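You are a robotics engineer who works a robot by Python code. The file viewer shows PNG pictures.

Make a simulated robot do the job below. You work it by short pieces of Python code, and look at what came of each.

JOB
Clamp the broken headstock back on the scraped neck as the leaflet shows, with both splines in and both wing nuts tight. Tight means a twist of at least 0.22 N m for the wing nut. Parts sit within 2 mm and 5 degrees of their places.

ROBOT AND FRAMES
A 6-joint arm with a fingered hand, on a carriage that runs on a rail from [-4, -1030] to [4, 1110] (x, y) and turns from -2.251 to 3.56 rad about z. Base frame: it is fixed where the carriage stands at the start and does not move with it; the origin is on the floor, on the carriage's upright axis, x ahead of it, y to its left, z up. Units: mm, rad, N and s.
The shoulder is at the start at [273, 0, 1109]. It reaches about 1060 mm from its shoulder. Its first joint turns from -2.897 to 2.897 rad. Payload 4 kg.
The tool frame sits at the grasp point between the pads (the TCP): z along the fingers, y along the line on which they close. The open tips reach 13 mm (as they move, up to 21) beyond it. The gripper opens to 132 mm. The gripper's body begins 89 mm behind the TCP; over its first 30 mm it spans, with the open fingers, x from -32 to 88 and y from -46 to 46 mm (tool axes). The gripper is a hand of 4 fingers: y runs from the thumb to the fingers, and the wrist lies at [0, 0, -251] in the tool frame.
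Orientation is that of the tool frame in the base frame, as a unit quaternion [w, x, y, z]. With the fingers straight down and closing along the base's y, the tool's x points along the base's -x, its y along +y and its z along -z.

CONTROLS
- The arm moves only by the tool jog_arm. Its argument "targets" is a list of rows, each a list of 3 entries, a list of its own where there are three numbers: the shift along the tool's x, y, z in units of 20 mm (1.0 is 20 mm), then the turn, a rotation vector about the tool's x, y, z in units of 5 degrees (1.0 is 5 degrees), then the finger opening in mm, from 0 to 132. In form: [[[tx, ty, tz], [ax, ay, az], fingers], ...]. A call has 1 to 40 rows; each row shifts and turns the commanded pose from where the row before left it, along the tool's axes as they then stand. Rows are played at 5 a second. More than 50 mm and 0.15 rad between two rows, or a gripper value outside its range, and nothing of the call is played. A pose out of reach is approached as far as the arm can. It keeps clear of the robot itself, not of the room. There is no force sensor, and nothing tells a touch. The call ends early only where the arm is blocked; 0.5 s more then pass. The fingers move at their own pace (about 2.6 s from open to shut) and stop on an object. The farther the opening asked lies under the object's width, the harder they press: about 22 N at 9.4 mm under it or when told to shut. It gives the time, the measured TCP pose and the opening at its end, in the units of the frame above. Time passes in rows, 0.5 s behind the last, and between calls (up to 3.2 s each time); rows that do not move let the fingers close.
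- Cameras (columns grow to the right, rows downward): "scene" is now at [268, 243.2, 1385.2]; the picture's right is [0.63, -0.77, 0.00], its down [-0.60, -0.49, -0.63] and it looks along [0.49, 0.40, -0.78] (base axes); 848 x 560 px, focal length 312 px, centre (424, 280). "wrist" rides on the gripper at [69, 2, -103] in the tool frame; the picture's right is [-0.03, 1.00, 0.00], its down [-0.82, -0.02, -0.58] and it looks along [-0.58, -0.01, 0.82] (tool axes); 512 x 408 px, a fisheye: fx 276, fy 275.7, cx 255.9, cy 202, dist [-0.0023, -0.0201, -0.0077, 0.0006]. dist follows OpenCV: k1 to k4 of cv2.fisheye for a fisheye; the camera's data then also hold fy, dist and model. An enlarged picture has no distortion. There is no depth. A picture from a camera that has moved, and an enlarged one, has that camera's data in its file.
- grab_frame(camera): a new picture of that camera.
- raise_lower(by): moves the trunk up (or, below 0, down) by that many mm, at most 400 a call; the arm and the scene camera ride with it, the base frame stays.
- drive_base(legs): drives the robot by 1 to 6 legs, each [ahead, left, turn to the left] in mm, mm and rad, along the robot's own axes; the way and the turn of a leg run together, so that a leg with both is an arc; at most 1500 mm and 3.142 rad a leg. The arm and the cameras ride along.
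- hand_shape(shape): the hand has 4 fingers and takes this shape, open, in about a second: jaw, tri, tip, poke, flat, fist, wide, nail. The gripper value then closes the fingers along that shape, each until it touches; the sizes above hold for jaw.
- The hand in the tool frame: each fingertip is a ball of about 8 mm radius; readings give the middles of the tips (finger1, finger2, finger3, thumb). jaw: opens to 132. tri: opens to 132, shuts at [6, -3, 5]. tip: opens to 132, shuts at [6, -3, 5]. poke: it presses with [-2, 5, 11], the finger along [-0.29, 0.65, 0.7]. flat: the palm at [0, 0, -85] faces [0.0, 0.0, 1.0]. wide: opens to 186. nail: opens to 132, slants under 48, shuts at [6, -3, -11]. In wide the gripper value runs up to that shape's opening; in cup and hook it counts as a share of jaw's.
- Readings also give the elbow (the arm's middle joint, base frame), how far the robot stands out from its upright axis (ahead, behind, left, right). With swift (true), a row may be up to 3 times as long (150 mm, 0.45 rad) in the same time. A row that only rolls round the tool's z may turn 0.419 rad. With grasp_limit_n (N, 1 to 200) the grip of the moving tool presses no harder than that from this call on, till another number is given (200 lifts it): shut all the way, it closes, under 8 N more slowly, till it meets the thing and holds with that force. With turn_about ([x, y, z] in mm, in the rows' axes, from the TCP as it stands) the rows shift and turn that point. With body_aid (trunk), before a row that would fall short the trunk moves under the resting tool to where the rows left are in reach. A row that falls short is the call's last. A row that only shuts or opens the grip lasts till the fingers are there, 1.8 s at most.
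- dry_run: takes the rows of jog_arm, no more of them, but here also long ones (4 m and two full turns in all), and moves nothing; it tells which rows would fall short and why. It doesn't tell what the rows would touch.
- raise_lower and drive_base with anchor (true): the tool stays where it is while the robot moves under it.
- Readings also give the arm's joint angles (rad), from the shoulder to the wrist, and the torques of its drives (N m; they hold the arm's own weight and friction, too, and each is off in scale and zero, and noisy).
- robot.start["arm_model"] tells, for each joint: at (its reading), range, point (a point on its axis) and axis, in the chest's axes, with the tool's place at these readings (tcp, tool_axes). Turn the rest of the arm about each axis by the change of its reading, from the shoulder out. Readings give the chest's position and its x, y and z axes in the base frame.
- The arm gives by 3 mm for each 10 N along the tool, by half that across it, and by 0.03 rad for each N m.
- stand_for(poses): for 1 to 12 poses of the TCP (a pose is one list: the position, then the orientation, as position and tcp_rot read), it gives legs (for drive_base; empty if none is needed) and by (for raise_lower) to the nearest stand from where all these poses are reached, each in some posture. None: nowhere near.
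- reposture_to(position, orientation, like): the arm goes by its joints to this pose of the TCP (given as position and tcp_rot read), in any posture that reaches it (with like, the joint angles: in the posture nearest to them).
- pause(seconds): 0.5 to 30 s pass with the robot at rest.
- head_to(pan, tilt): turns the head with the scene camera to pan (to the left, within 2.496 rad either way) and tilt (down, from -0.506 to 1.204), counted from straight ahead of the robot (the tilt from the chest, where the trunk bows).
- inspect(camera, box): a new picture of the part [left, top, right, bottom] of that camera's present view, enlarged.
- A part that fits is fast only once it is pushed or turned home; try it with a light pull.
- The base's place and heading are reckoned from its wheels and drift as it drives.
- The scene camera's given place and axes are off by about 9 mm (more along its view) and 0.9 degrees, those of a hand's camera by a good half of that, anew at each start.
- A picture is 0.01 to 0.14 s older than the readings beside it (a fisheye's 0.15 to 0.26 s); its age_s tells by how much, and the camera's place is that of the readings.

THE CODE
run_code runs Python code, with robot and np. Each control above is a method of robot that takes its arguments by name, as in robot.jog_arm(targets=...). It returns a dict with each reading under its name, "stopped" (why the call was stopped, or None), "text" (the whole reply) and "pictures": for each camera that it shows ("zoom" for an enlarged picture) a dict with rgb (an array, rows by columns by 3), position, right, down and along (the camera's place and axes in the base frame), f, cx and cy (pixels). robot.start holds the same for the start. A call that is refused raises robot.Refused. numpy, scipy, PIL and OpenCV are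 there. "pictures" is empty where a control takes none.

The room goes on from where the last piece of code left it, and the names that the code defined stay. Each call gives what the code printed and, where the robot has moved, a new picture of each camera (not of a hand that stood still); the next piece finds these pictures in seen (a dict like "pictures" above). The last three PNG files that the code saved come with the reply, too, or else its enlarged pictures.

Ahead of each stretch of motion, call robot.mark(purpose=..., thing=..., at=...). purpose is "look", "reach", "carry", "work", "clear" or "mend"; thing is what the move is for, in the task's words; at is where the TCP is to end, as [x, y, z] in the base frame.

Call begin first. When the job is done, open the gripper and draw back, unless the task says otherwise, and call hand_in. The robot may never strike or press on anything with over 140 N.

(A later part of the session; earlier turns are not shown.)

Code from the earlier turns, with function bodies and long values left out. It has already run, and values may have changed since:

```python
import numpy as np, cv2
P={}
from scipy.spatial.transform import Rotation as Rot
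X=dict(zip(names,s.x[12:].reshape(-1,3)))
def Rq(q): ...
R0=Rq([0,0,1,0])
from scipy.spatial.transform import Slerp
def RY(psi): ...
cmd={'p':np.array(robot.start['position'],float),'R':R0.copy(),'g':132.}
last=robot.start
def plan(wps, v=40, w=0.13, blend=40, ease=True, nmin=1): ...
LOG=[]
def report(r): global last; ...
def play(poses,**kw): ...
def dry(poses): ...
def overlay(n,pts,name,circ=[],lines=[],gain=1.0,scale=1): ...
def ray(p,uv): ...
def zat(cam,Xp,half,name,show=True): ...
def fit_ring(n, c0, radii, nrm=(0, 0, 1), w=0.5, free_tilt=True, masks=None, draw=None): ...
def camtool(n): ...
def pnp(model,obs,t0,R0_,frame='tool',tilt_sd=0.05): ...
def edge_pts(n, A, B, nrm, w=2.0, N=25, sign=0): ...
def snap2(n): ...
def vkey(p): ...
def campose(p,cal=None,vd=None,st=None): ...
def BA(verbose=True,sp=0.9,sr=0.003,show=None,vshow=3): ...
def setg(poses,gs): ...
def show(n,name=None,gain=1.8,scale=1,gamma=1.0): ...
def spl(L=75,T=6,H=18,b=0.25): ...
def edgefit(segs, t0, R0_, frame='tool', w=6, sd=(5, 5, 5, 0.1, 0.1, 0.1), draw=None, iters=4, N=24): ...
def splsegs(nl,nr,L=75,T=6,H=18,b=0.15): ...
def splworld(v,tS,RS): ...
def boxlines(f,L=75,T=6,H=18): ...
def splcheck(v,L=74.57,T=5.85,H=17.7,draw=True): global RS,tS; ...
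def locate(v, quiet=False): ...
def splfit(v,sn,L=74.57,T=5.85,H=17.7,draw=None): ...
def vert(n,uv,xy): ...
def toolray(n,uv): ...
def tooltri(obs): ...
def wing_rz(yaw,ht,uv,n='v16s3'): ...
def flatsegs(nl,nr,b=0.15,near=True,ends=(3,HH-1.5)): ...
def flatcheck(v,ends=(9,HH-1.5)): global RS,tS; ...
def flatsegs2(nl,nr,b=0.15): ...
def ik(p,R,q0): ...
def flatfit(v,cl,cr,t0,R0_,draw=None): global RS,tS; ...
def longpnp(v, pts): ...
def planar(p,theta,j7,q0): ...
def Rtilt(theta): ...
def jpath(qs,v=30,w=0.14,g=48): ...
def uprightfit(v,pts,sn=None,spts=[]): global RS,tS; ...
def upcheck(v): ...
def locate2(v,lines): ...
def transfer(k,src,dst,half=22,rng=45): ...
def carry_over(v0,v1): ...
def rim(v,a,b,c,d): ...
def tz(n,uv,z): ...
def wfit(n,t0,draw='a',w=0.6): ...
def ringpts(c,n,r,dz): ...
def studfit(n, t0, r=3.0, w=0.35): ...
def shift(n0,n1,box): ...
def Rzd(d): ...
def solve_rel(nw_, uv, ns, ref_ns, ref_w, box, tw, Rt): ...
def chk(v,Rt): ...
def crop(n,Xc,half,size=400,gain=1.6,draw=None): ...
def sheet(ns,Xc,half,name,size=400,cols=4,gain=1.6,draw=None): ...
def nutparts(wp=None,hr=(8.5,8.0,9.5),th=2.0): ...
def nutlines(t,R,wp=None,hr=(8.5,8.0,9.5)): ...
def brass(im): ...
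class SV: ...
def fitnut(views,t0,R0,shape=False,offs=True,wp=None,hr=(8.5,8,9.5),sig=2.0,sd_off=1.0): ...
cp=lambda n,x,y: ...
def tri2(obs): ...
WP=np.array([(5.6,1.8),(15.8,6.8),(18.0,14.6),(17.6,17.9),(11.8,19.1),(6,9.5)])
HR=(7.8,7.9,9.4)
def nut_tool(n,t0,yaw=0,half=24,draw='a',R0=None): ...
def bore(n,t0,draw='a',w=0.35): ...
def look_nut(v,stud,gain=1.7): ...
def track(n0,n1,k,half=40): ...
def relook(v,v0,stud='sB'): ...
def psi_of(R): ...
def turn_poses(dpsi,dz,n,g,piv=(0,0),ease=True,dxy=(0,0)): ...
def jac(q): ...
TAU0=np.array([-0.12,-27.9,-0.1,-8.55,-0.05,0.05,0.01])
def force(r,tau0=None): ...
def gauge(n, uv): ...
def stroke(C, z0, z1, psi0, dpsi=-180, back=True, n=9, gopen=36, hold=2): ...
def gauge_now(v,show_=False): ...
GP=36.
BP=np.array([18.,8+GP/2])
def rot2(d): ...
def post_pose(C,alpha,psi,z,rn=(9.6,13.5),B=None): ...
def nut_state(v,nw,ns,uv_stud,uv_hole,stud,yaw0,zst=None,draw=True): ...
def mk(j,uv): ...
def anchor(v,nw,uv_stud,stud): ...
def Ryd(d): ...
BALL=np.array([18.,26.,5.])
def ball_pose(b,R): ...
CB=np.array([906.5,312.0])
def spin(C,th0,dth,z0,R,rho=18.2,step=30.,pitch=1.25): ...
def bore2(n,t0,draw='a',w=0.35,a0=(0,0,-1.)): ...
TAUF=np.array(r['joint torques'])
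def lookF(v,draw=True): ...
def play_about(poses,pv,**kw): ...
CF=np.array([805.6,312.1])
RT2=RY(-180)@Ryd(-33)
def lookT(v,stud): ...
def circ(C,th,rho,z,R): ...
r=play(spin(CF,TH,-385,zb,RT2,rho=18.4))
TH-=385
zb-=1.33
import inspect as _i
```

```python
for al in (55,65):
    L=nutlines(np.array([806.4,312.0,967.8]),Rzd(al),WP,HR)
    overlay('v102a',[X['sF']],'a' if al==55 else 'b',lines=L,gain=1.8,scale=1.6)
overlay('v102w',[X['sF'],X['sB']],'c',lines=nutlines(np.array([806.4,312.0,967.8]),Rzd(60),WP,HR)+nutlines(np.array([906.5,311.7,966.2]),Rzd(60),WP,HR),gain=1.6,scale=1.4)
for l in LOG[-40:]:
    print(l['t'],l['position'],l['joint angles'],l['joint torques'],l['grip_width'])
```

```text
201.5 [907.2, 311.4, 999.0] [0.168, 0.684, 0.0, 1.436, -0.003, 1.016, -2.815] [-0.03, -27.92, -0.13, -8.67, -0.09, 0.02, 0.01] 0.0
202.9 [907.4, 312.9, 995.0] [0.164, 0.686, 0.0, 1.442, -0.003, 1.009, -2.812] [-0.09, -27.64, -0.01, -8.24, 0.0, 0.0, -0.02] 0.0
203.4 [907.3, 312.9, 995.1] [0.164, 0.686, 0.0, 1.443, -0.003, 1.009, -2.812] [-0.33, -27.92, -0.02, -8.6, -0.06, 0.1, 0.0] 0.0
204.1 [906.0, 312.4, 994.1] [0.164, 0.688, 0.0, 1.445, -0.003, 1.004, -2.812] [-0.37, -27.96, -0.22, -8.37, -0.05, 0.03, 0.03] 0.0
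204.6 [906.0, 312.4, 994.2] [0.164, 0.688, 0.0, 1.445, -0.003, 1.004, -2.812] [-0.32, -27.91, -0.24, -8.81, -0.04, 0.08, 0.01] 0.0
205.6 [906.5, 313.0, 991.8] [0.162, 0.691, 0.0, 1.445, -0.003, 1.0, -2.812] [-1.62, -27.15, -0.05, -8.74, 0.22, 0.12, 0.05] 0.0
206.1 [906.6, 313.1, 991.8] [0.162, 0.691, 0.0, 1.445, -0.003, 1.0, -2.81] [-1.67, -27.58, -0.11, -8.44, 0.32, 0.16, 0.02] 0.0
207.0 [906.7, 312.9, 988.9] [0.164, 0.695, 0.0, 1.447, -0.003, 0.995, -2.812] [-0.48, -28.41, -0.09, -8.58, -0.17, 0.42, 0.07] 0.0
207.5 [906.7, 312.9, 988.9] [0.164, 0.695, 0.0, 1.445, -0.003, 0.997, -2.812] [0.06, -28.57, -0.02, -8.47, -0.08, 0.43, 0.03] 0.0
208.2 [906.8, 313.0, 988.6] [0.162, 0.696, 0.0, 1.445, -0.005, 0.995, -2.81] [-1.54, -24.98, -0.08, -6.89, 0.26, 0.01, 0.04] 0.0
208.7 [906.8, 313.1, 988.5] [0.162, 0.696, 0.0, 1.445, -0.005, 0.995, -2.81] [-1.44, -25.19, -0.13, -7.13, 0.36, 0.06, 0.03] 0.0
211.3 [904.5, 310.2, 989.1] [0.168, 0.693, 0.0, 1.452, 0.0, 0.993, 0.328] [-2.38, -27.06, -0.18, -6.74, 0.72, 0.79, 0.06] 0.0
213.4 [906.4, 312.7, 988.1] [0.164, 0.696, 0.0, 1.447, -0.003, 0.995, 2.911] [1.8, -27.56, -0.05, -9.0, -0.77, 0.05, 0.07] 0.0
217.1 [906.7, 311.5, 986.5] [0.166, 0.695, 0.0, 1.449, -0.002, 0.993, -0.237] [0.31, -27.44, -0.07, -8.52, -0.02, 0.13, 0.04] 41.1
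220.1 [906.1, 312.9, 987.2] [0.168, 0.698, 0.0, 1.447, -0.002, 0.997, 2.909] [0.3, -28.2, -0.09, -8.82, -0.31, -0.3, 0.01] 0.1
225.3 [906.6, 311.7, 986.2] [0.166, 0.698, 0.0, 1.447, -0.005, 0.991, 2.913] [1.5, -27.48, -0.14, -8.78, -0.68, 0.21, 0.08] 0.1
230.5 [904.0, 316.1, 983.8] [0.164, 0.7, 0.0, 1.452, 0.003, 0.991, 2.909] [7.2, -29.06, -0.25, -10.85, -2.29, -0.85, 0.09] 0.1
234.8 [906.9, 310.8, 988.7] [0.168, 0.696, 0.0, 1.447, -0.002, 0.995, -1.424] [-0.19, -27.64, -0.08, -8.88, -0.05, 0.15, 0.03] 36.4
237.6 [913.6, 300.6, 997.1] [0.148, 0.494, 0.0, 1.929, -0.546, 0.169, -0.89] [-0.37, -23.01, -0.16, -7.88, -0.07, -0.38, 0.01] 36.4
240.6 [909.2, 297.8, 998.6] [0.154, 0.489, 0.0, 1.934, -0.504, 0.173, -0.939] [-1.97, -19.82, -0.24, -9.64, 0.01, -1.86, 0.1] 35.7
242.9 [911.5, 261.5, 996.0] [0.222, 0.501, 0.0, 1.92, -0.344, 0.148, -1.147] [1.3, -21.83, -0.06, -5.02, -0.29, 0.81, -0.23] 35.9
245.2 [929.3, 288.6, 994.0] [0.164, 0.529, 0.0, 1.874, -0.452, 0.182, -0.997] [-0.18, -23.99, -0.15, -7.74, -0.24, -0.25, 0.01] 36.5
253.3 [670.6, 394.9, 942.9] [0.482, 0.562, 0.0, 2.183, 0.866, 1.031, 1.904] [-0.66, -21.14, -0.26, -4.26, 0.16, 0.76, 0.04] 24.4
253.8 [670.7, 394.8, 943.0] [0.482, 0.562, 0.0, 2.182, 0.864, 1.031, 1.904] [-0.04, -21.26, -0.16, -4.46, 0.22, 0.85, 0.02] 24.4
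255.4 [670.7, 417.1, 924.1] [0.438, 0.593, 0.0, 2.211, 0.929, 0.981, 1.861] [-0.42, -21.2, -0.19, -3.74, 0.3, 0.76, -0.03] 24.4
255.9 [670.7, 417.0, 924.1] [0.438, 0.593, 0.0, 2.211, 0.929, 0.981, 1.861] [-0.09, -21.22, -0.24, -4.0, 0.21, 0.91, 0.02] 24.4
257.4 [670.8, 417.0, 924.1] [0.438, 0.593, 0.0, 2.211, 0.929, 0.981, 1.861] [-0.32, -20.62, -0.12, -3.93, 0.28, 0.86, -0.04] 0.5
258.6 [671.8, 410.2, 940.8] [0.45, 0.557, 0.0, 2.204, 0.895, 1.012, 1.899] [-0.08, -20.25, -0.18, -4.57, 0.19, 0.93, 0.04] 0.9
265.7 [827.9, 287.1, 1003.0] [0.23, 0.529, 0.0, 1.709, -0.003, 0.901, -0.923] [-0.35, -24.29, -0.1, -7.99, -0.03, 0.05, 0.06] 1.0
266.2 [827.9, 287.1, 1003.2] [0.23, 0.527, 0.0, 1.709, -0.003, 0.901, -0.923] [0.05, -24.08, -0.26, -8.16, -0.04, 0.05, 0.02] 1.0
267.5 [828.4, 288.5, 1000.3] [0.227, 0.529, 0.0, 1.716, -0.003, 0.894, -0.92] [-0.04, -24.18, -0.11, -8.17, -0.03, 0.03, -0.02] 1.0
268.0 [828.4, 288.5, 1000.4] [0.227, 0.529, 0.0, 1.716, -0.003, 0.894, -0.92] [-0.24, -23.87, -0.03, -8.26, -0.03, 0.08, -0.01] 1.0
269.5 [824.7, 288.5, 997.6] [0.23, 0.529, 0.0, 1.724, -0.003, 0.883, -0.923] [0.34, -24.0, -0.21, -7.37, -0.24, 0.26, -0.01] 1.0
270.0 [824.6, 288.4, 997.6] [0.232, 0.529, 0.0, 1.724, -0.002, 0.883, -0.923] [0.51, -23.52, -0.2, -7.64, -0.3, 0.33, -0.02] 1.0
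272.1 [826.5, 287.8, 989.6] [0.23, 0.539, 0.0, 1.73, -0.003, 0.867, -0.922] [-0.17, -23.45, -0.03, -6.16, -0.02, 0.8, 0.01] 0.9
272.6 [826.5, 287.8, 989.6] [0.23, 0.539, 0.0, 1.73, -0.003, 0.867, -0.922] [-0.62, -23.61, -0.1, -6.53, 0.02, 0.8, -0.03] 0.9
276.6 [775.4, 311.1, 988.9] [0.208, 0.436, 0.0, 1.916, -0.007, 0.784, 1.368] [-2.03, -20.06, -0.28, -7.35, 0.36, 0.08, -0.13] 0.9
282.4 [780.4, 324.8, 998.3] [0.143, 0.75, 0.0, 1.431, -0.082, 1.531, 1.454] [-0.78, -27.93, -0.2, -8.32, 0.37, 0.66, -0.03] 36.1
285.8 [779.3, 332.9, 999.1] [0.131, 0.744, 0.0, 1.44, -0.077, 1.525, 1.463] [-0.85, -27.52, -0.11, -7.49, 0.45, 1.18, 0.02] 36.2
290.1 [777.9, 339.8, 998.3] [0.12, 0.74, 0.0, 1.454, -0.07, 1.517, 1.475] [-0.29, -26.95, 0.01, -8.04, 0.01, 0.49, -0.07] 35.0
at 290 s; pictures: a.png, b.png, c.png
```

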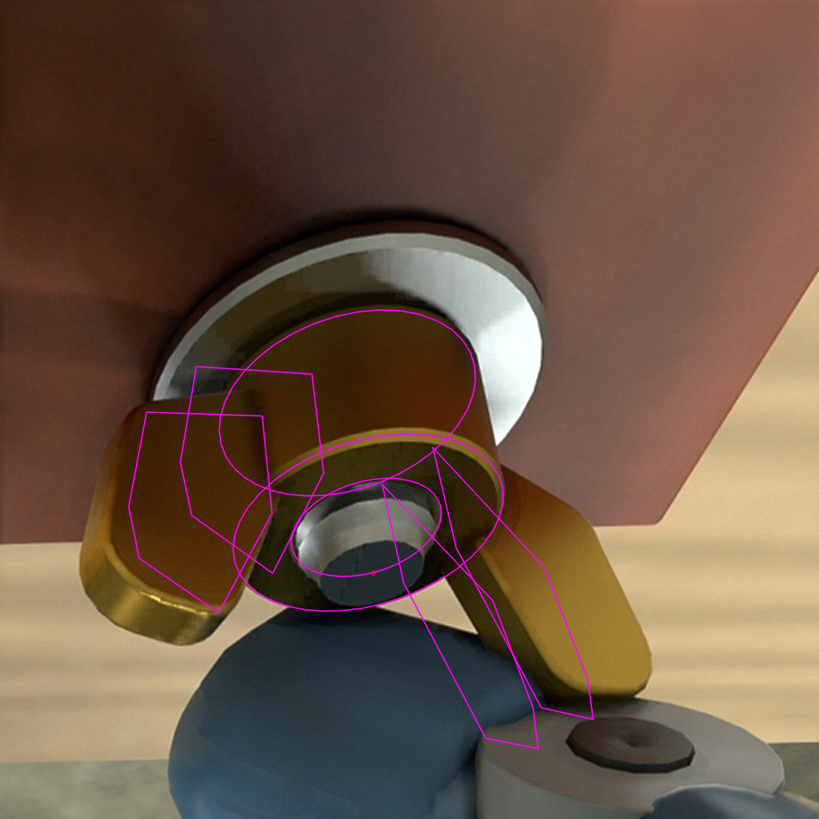

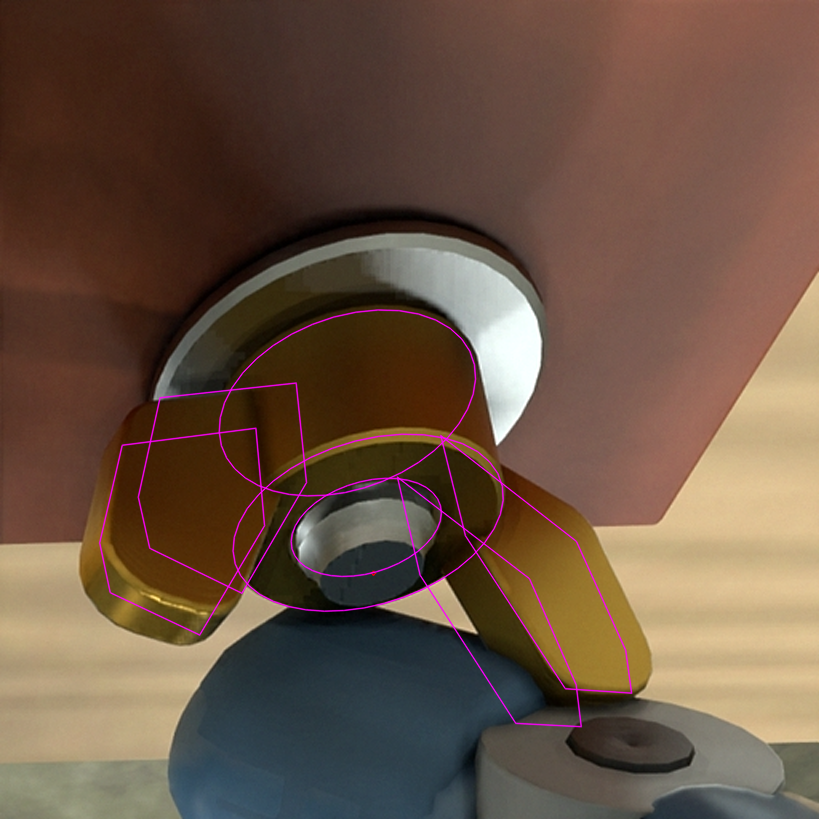

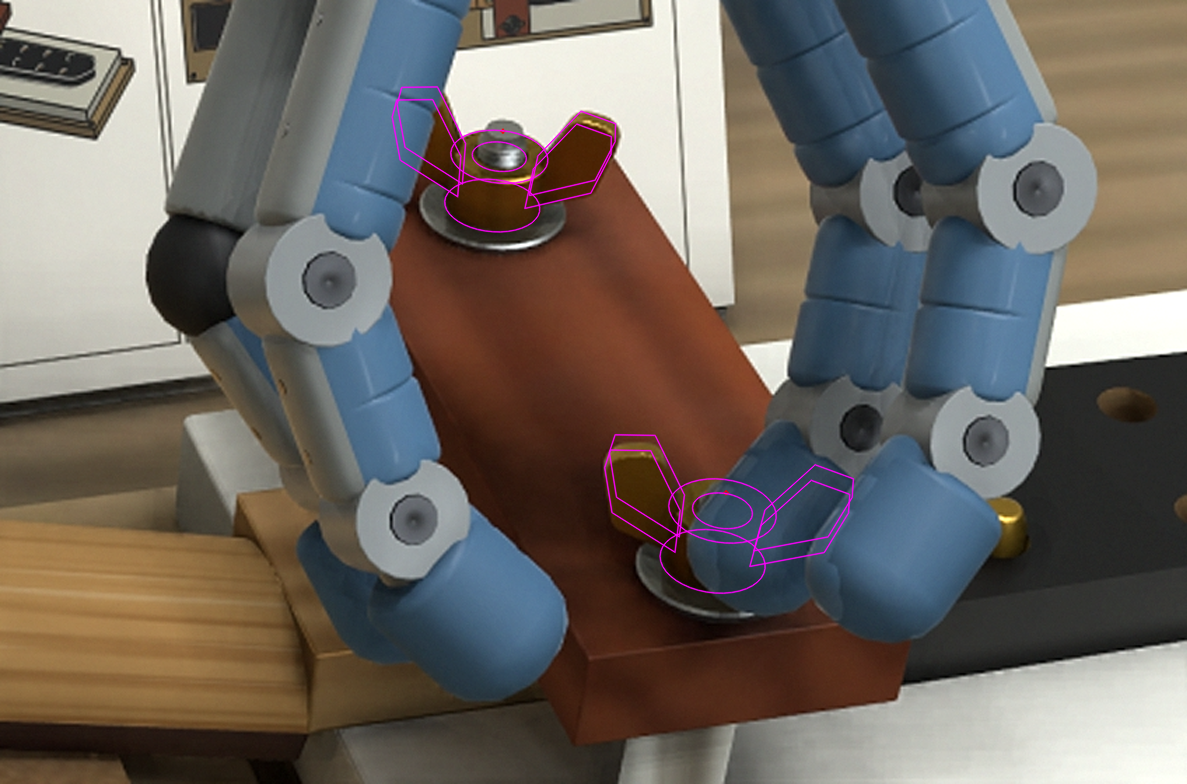

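```python
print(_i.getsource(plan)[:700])
g=robot.grab_frame(camera='wrist');print([k for k in g.keys()])
L=nutlines(np.array([806.4,312.0,967.8]),Rzd(72),WP,HR)
overlay('v102a',[X['sF']],'a',lines=L,gain=1.8,scale=1.6)
seen_shapes=set()
for l in LOG:
    key=(l.get('shape'),round(l['grip_width']/4))
    if key not in seen_shapes:
        seen_shapes.add(key);print(l['t'],l.get('shape'),l['grip_width'],l['fingertips'])
print([ (l['t'],l['joint torques'][6]) for l in LOG[:60]])
```

```text
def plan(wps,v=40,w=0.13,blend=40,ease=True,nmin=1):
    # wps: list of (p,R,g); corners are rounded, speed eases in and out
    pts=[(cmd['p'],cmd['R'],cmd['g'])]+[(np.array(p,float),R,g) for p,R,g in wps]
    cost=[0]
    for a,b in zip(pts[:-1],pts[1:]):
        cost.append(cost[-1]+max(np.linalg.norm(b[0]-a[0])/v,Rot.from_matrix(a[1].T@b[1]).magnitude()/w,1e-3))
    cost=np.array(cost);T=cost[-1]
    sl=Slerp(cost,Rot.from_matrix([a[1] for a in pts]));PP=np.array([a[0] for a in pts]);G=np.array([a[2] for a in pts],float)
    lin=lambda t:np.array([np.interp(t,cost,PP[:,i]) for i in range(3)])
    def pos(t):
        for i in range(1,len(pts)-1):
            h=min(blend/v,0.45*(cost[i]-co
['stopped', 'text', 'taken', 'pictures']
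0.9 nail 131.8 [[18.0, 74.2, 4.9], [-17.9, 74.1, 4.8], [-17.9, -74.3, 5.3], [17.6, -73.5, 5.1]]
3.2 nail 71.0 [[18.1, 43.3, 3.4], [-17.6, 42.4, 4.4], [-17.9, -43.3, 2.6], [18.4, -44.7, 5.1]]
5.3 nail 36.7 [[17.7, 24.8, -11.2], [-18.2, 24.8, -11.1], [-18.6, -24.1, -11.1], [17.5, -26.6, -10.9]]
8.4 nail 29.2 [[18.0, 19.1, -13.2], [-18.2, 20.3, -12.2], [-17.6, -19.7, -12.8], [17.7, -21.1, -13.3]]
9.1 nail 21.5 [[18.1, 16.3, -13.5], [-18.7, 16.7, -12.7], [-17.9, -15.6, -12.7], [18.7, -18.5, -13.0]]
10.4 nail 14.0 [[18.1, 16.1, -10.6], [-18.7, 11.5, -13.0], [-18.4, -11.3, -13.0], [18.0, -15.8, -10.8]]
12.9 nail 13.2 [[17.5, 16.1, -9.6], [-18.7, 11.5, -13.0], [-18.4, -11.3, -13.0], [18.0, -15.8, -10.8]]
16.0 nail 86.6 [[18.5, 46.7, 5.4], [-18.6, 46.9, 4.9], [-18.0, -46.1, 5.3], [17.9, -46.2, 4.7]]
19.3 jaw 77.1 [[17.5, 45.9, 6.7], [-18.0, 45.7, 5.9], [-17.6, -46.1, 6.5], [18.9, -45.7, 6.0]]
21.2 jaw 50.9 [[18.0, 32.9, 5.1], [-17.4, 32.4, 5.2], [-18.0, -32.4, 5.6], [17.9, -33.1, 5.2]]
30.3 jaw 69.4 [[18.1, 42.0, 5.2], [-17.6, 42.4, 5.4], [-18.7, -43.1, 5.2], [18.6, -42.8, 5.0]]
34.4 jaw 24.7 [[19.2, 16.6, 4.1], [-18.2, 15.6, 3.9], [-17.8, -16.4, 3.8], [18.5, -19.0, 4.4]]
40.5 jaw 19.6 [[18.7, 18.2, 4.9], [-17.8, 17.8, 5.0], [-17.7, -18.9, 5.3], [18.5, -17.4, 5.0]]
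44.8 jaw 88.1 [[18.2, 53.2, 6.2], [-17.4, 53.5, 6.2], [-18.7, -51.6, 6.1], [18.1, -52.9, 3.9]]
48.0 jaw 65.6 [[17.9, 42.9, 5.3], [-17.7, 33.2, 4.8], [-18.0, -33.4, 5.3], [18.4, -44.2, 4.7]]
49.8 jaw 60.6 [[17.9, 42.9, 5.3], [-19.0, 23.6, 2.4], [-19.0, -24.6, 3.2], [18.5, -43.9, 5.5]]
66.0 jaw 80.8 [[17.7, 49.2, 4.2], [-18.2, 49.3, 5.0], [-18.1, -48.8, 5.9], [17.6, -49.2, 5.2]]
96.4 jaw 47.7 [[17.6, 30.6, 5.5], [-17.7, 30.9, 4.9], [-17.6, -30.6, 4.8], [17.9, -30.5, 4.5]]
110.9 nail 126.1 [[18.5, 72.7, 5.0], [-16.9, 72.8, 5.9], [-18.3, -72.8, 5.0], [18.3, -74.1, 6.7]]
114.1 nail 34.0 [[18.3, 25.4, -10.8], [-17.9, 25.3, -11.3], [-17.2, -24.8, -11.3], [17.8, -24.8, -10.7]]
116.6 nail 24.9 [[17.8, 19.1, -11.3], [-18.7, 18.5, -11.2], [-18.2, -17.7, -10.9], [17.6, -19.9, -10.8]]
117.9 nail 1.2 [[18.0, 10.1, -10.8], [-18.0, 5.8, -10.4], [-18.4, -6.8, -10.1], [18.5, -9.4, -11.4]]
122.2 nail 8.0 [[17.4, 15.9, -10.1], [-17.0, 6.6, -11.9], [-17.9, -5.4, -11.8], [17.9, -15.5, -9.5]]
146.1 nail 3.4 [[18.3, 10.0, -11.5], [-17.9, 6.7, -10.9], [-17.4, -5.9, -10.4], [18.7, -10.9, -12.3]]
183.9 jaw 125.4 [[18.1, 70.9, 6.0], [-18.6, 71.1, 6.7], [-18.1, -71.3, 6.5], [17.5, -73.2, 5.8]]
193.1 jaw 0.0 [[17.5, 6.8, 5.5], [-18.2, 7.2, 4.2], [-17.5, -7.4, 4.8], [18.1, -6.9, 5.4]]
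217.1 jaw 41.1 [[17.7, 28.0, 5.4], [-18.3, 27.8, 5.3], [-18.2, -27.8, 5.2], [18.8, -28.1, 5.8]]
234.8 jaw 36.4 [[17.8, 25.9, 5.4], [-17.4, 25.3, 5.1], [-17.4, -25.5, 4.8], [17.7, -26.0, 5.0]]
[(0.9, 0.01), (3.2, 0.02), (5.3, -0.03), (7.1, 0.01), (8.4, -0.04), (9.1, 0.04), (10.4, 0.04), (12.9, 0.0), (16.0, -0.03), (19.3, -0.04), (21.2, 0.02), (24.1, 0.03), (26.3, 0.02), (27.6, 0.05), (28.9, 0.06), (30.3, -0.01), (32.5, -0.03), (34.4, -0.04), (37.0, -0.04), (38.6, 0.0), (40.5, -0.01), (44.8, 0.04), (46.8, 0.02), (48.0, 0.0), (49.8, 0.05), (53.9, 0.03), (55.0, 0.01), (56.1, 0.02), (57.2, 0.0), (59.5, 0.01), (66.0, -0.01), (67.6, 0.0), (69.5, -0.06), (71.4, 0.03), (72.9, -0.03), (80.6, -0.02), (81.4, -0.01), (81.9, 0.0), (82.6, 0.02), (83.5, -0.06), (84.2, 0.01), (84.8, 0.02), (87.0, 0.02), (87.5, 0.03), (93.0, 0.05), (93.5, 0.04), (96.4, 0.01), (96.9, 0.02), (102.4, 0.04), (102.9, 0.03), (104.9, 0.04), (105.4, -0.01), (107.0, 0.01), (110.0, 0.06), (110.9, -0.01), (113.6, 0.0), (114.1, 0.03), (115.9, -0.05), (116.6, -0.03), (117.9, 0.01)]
at 290 s; pictures: a.png
```

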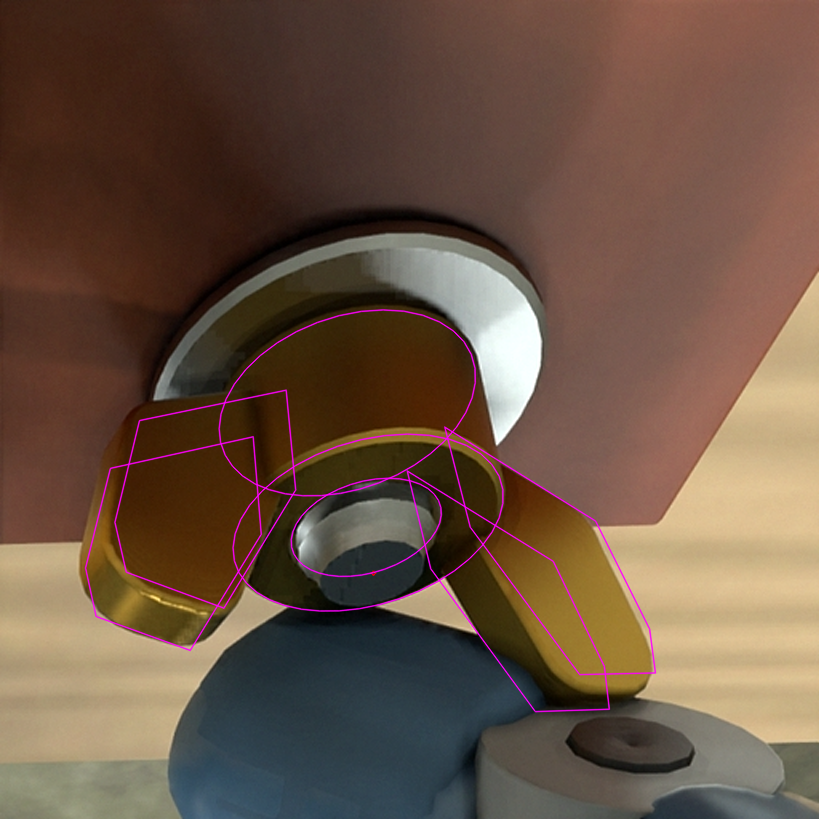

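```python
PV=np.array([18.,0,5])
def pv_pose(b,R,g): return (np.array(b,float)-R@PV,R,g)
def nutpts(c,al):
    Ls=nutlines(np.array(c,float),Rzd(al),WP,HR);return np.vstack([np.linspace(a,b,6) for l in Ls for a,b in zip(l[:-1],l[1:])])
def clear_of(poses,pts):
    seq=[(cmd['p'],cmd['R'],cmd['g'])]+poses;out=[]
    for a,b in zip(seq[:-1],seq[1:]):
        m=1e9
        for u in (0.33,0.66,1.0):
            p=a[0]*(1-u)+b[0]*u;R=Slerp([0,1],Rot.from_matrix([a[1],b[1]]))(u).as_matrix();h=(a[2]*(1-u)+b[2]*u)/2+8
            for sx in(18,-18):
                for sy in(1,-1):
                    for k in np.linspace(0,1,5):
                        c=p+R@np.array([sx,sy*(h+16*k),5-17*k]);m=min(m,np.linalg.norm(pts-c,axis=1).min()-8)
        out.append(round(m,1))
    return out
pv0=cmd['p']+cmd['R']@PV;print('pv now',pv0)
PSI=-152
wps=[pv_pose([pv0[0]-1,pv0[1],997],RY(-178)@Ryd(-22),36),pv_pose([803,316,1000],RY(-156)@Ryd(-2),36),pv_pose([*CF,992],RY(PSI),32),pv_pose([*CF,978.6],RY(PSI),28)]
ps=plan(wps,v=12,w=0.13,blend=8)
print(len(ps),clear_of(ps,nutpts([806.4,312,967.8],70)))
dry(ps)
```

```text
pv now [787.9  340.2  982.36]
10 [np.float64(1.2), np.float64(4.3), np.float64(8.1), np.float64(4.2), np.float64(3.1), np.float64(3.5), np.float64(6.4), np.float64(7.2), np.float64(6.2), np.float64(5.7)]
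10 rows: every row is in reach
fingertips at the last pose, as now bent (base frame): [[817.0, 291.0, 980.0], [787.0, 272.0, 979.0], [763.0, 318.0, 978.0], [795.0, 335.0, 979.0]]
at 290 s; pictures: scene, wrist
```

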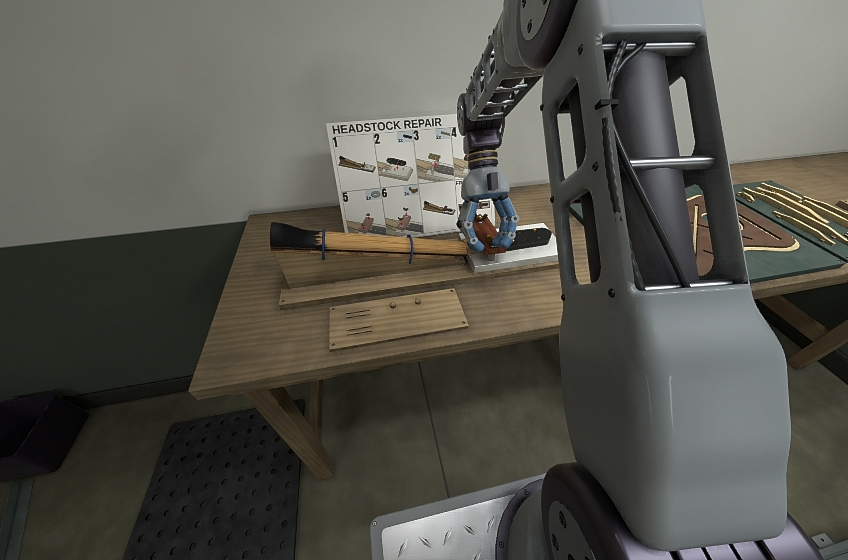

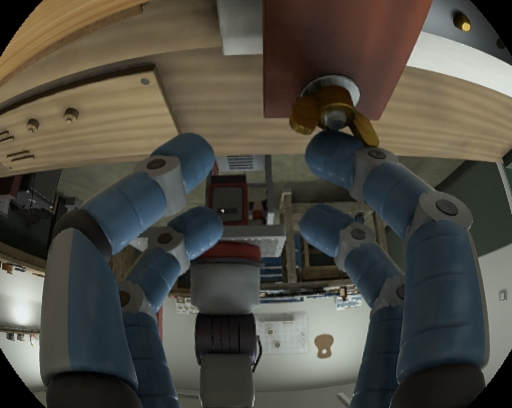

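```python
robot.mark(purpose='reach',thing='front wing nut',at=[float(a) for a in ps[-1][0]])
r=play(ps)
r=robot.pause(seconds=0.5);report(r);TAU1=np.array(r['joint torques']);print(r['fingertips'])
lookT('v103','sF')
p,R=np.array(r['position']),Rq(r['tcp_rot']);print('pv meas',p+R@PV)
overlay('v103a',[X['sF']],'b',lines=nutlines(np.array([806.4,312.0,967.8]),Rzd(70),WP,HR),gain=1.8,scale=1.4)
```

```text
t 292.5 stop None pos [791.1 301.2 985. ] err [ 1.39 -2.45  1.4 ] roterr(deg) [-0.31 -0.19  0.02] grip 27.7
  q [0.22, 0.475, 0.0, 1.859, -0.007, 0.803, 0.867] tau [0.02, -22.63, -0.19, -7.35, -0.09, -0.01, 0.04] chest [272.6, 417.8, 1107.5]
t 293.0 stop None pos [791.1 301.2 985.2] err [ 1.39 -2.45  1.6 ] roterr(deg) [-0.31 -0.19  0.02] grip 27.7
  q [0.22, 0.475, 0.0, 1.861, -0.007, 0.803, 0.869] tau [-0.11, -22.42, -0.27, -7.55, -0.03, 0.06, 0.02] chest [272.6, 417.8, 1107.5]
[[17.7, 22.2, 5.5], [-18.2, 22.3, 4.8], [-18.2, -22.0, 4.7], [19.3, -22.1, 4.8]]
pv meas [807.01 309.63 980.21]
at 293 s; pictures: scene, wrist, a.png, b.png
```

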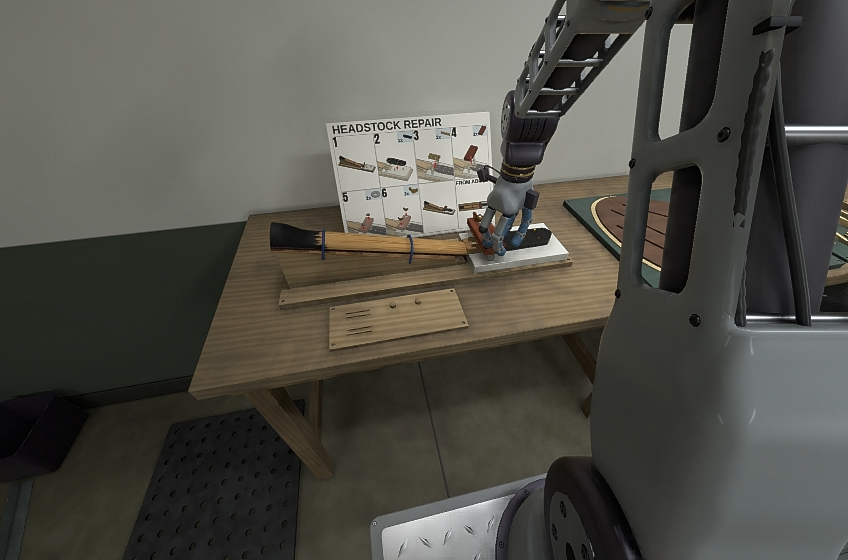

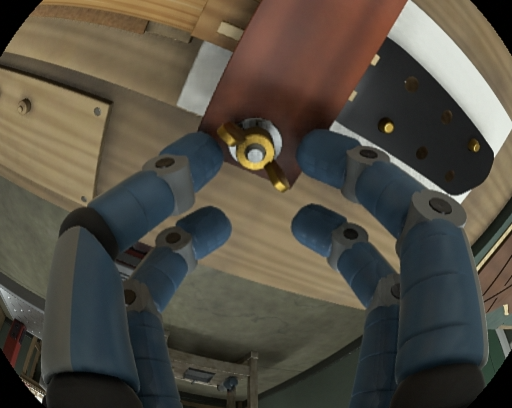

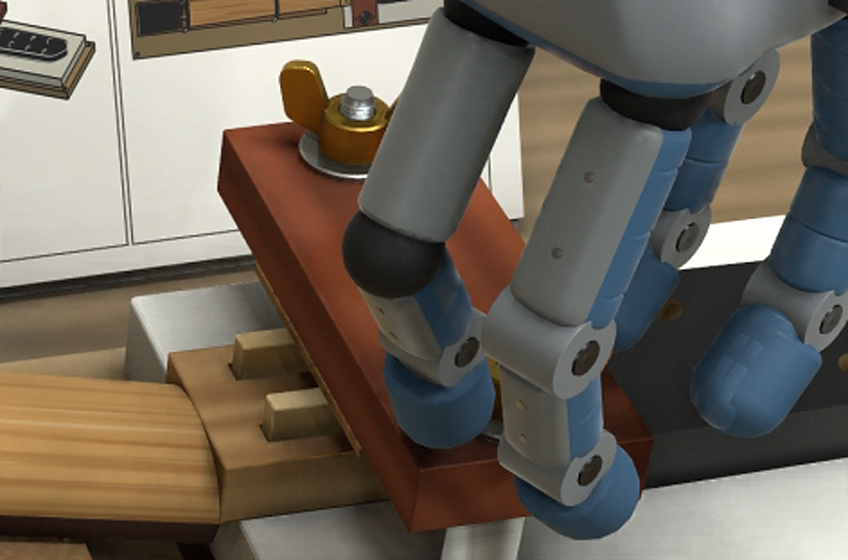

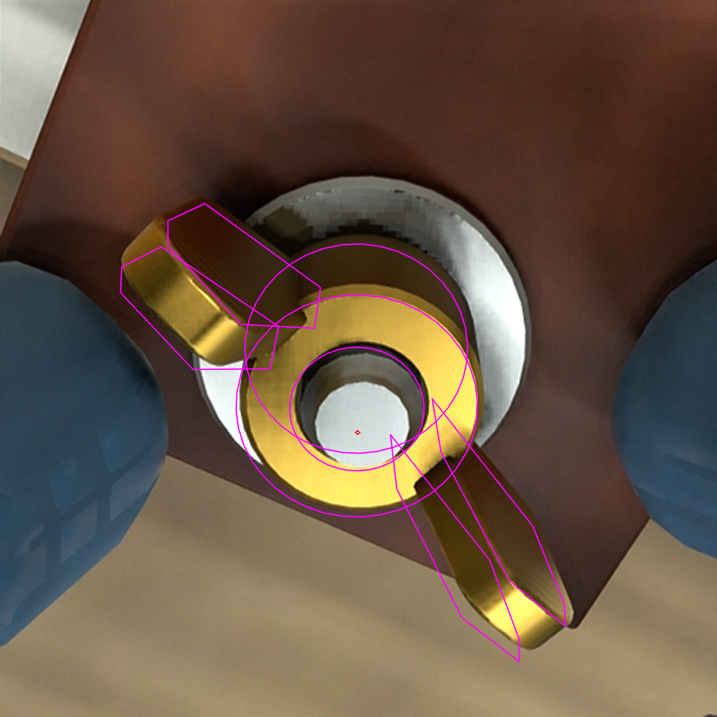

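```python
cmd['p']=np.array(last['position'],float)
C=np.array([806.8,312.2]);ZB=977.9
def twist(psi0,psi1,C,z0,g=0.0,step=8.3):
    d=psi1-psi0;n=int(np.ceil(abs(d)/step+1));wt=np.ones(n);wt[0]=wt[-1]=0.5;u=np.cumsum(wt)/wt.sum()
    return [pv_pose([*C,z0+(1.25*d*a/360 if g==0 else 0)],RY(psi0+d*a),g) for a in u]
def torque(r,tau0,C):
    f=force(r,tau0);d=(np.array(r['position'][:2])-C)/1000;M=f[3]+d[0]*f[1]-d[1]*f[0]
    print('F',f[:3].round(1),'Mz tcp %.3f  about stud %.3f'%(f[3],M),'tips',r['fingertips']);return M
robot.mark(purpose='work',thing='front wing nut',at=[float(a) for a in pv_pose([*C,ZB],RY(-182),0)[0]])
ps=[pv_pose([*C,ZB],RY(PSI),22),pv_pose([*C,ZB],RY(PSI),0)]+twist(PSI,-182,C,ZB)
r=play(ps);PSI=-182;ZB-=0.1
TAU1=np.array([-0.05,-22.5,-0.2,-7.45,-0.05,0.03,0.02])
torque(r,TAU1,C)
r=robot.pause(seconds=0.5);report(r);torque(r,TAU1,C)
lookT('v104','sF');p,R=np.array(r['position']),Rq(r['tcp_rot']);print('pv meas',p+R@PV)
overlay('v104a',[X['sF']],'b',lines=nutlines(np.array([806.4,312.0,967.7]),Rzd(45),WP,HR),gain=1.8,scale=1.4)
```

```text
t 295.3 stop None pos [790.5 313.6 982.6] err [ 1.69  0.77 -0.2 ] roterr(deg) [-0.24 -0.34 -0.06] grip 6.3
  q [0.199, 0.471, 0.0, 1.876, -0.003, 0.789, 1.412] tau [-0.64, -22.76, -0.18, -6.05, 0.0, 0.93, -0.02] chest [272.8, 417.7, 1107.4]
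F [-3.4  1.5  1.3] Mz tcp 0.057  about stud 0.038 tips [[18.1, 13.2, 5.1], [-17.9, 4.7, 3.9], [-18.1, -3.9, 3.7], [19.4, -10.6, 5.2]]
t 295.8 stop None pos [790.5 313.6 982.6] err [ 1.69  0.77 -0.2 ] roterr(deg) [-0.24 -0.34 -0.06] grip 6.3
  q [0.197, 0.471, 0.0, 1.876, -0.005, 0.789, 1.412] tau [-0.49, -22.91, -0.19, -6.32, 0.09, 1.01, 0.0] chest [272.8, 417.7, 1107.4]
F [-3.6  1.6  2. ] Mz tcp 0.019  about stud -0.002 tips [[18.1, 13.2, 5.1], [-17.9, 4.7, 3.9], [-18.1, -3.9, 3.7], [19.4, -10.6, 5.2]]
pv meas [808.52 312.93 977.71]
at 296 s; pictures: scene, wrist, a.png, b.png
```

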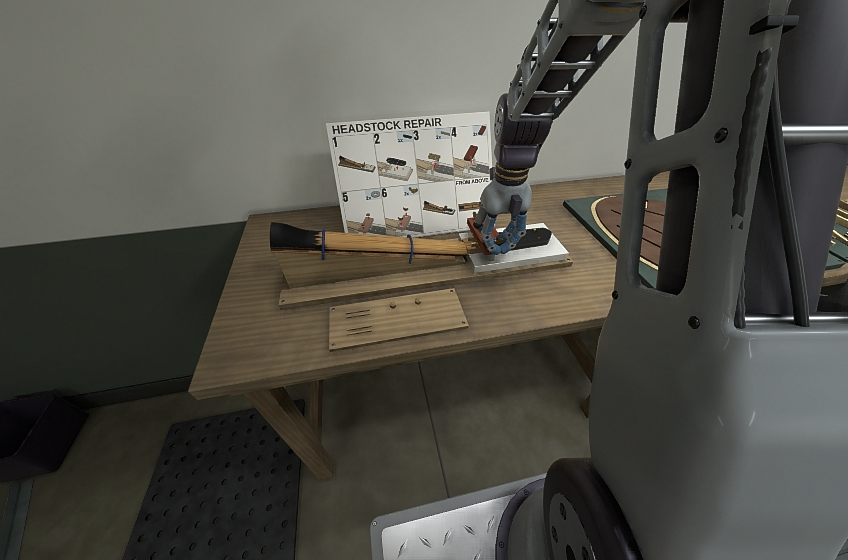

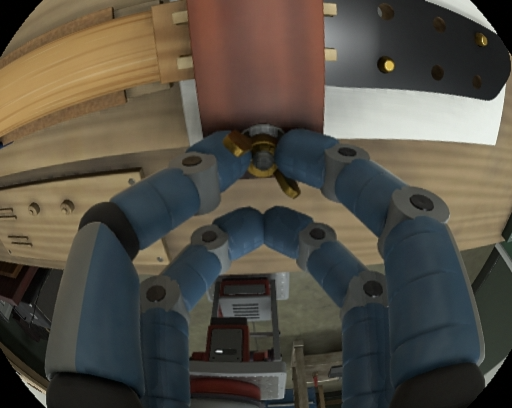

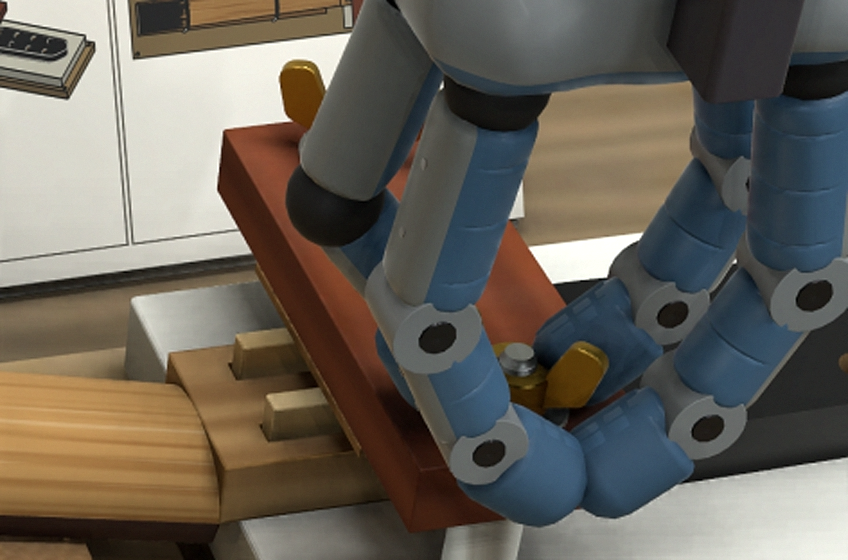

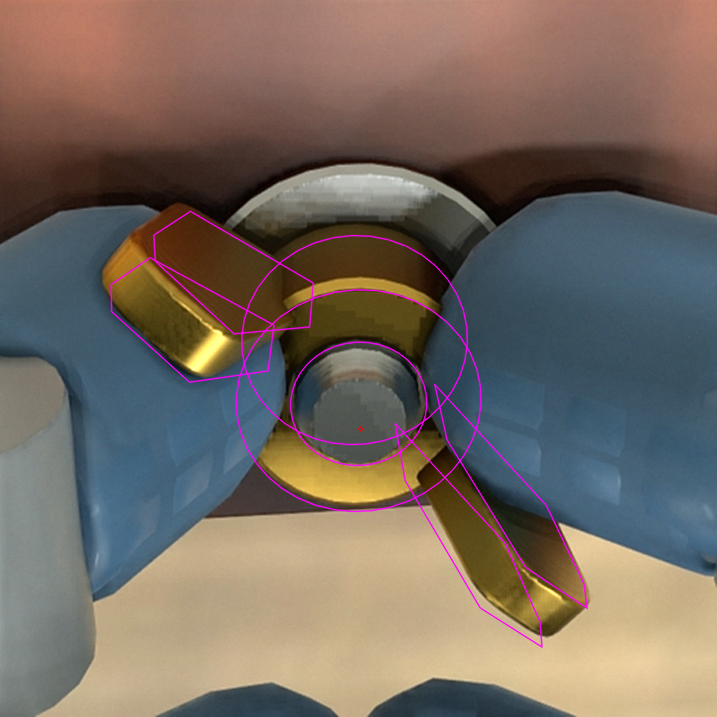

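```python
def twist2(psi0,psi1,C0,C1,z0,g=0.0,step=8.3):
    d=psi1-psi0;n=int(np.ceil(abs(d)/step+1));wt=np.ones(n);wt[0]=wt[-1]=0.5;u=np.cumsum(wt)/wt.sum()
    return [pv_pose([*(C0+(C1-C0)*a),z0+(1.25*d*a/360 if g==0 else 0)],RY(psi0+d*a),g) for a in u]
robot.mark(purpose='work',thing='front wing nut',at=[float(a) for a in pv_pose([*C,ZB],RY(-264.5),0)[0]])
C1=np.array([806.2,312.0])
for tgt in(-223.3,-264.5):
    r=play(twist2(PSI,tgt,C,C1,ZB));ZB+=1.25*(tgt-PSI)/360;PSI=tgt;C=C1
    M=torque(r,TAU1,C)
    if M<-0.14 or r['stopped']: break
r=robot.pause(seconds=0.5);report(r);torque(r,TAU1,C)
lookT('v105','sF');p,R=np.array(r['position']),Rq(r['tcp_rot']);print('pv meas',p+R@PV,PSI)
overlay('v105a',[X['sF']],'b',lines=nutlines(np.array([806.4,312.0,967.5]),Rzd(PSI+90-43),WP,HR),gain=1.8,scale=1.4)
```

```text
t 297.3 stop None pos [794.  323.6 982.6] err [ 0.9  -0.74 -0.06] roterr(deg) [-0.34 -0.23 -0.13] grip 6.1
  q [0.176, 0.476, 0.0, 1.868, -0.005, 0.791, 2.157] tau [-2.79, -22.75, -0.22, -6.02, 0.84, 1.32, -0.01] chest [272.8, 417.6, 1107.4]
F [-4.1  5.9  2.4] Mz tcp 0.031  about stud 0.006 tips [[18.1, 13.2, 5.1], [-17.9, 4.7, 3.9], [-18.1, -3.9, 3.7], [19.4, -10.6, 5.2]]
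t 298.7 stop None pos [804.7 327.9 981.2] err [ 0.23 -2.02 -1.31] roterr(deg) [-0.32 -0.18  0.34] grip 6.4
  q [0.162, 0.496, 0.0, 1.836, -0.009, 0.805, 2.885] tau [-4.91, -22.62, -0.16, -5.9, 1.45, 1.09, 0.06] chest [272.7, 417.4, 1107.4]
F [-2.8  9.2  1.4] Mz tcp -0.012  about stud 0.019 tips [[17.7, 12.5, 4.1], [-17.9, 4.7, 3.9], [-18.1, -3.9, 3.7], [18.6, -11.5, 5.8]]
t 299.2 stop None pos [804.7 327.9 981.2] err [ 0.23 -2.02 -1.31] roterr(deg) [-0.32 -0.18  0.34] grip 6.4
  q [0.162, 0.496, 0.0, 1.836, -0.009, 0.803, 2.885] tau [-4.97, -22.74, -0.1, -5.76, 1.54, 1.01, 0.08] chest [272.7, 417.5, 1107.4]
F [-2.5  9.4  1.2] Mz tcp -0.040  about stud -0.014 tips [[18.7, 11.8, 4.3], [-17.9, 4.7, 3.9], [-18.1, -3.9, 3.7], [18.6, -11.5, 5.8]]
pv meas [806.55 309.97 976.3 ] -264.5
at 299 s; pictures: scene, wrist, a.png, b.png
```

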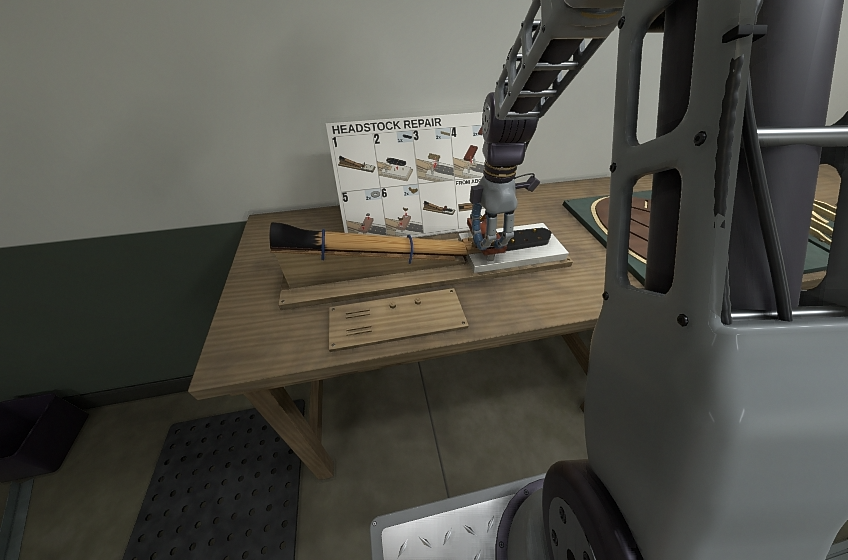

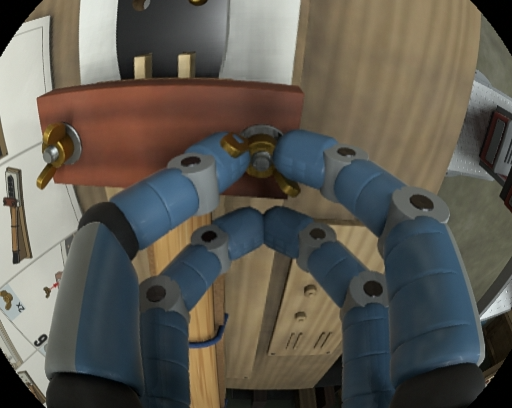

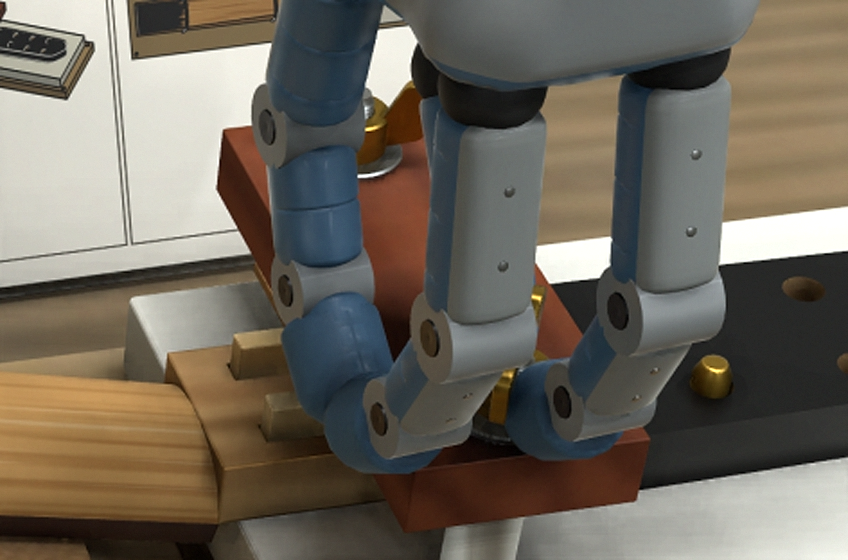

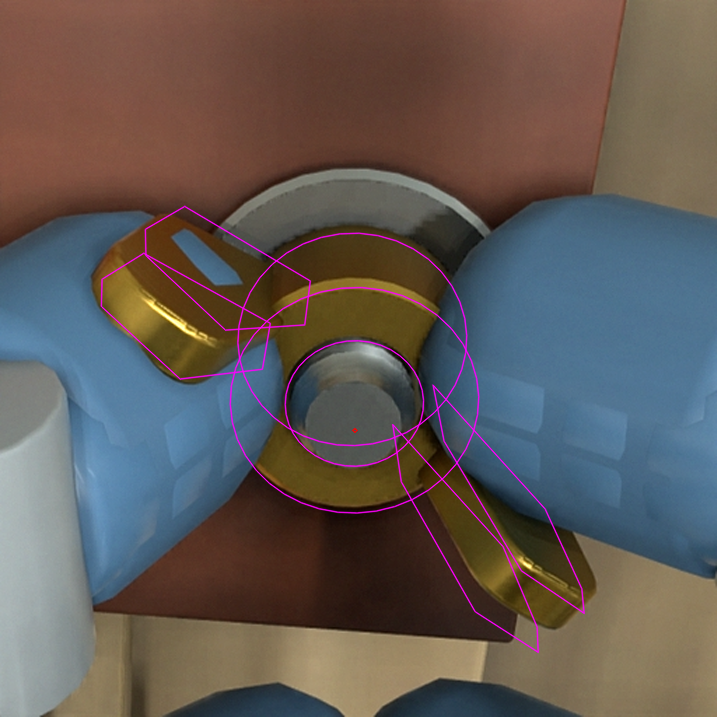

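```python
for n in['v103w','v104w','v105w']:
    print(n,'front corner',shift('v102w',n,(395,495,440,545)),'front right',shift('v102w',n,(620,470,655,510)),'pin',shift('v103w',n,(225,320,280,440)),'neck',shift('v102w',n,(20,360,140,540)),'far',shift('v103w',n,(205,115,260,200)),'leaflet',shift('v102w',n,(10,10,110,120)))
zat('wrist',[856,312,965],130,'v105b',show=False);show('v105b','a',1.6,1.5)
zat('scene',[800,312,950],12,'v105c',show=False);show('v105c','b',1.8)
zat('wrist',X['sB']-[0,0,8],40,'v105d',show=False);show('v105d','c',1.6,1.4)
```

```text
v103w front corner (array([-0.79, -0.04]), np.float32(0.910553)) front right (array([-30.16,  36.78]), np.float32(0.8878741)) pin (array([0., 0.]), np.float32(0.9999997)) neck (array([3.04, 0.15]), np.float32(0.98965305)) far (array([-0., -0.]), np.float32(1.0)) leaflet (array([-0.72,  0.05]), np.float32(0.993204))
v104w front corner (array([ 302.5 , -428.84]), np.float32(0.7074613)) front right (array([-3.47, 13.86]), np.float32(0.9156814)) pin (array([ 0.03, -0.16]), np.float32(0.9945711)) neck (array([ 4.44, -0.02]), np.float32(0.98531264)) far (array([ 0.03, -0.21]), np.float32(0.99901485)) leaflet (array([-0.65, -0.19]), np.float32(0.9909235))
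v105w front corner (array([-5.11, -0.4 ]), np.float32(0.79942435)) front right (array([-4.8 ,  0.86]), np.float32(0.99097466)) pin (array([-1.68, -0.17]), np.float32(0.8430951)) neck (array([17.25,  0.86]), np.float32(0.9281108)) far (array([-0.69, -0.64]), np.float32(0.9645538)) leaflet (array([-1.83, -0.01]), np.float32(0.9980485))
at 299 s; pictures: a.png, b.png, c.png
```

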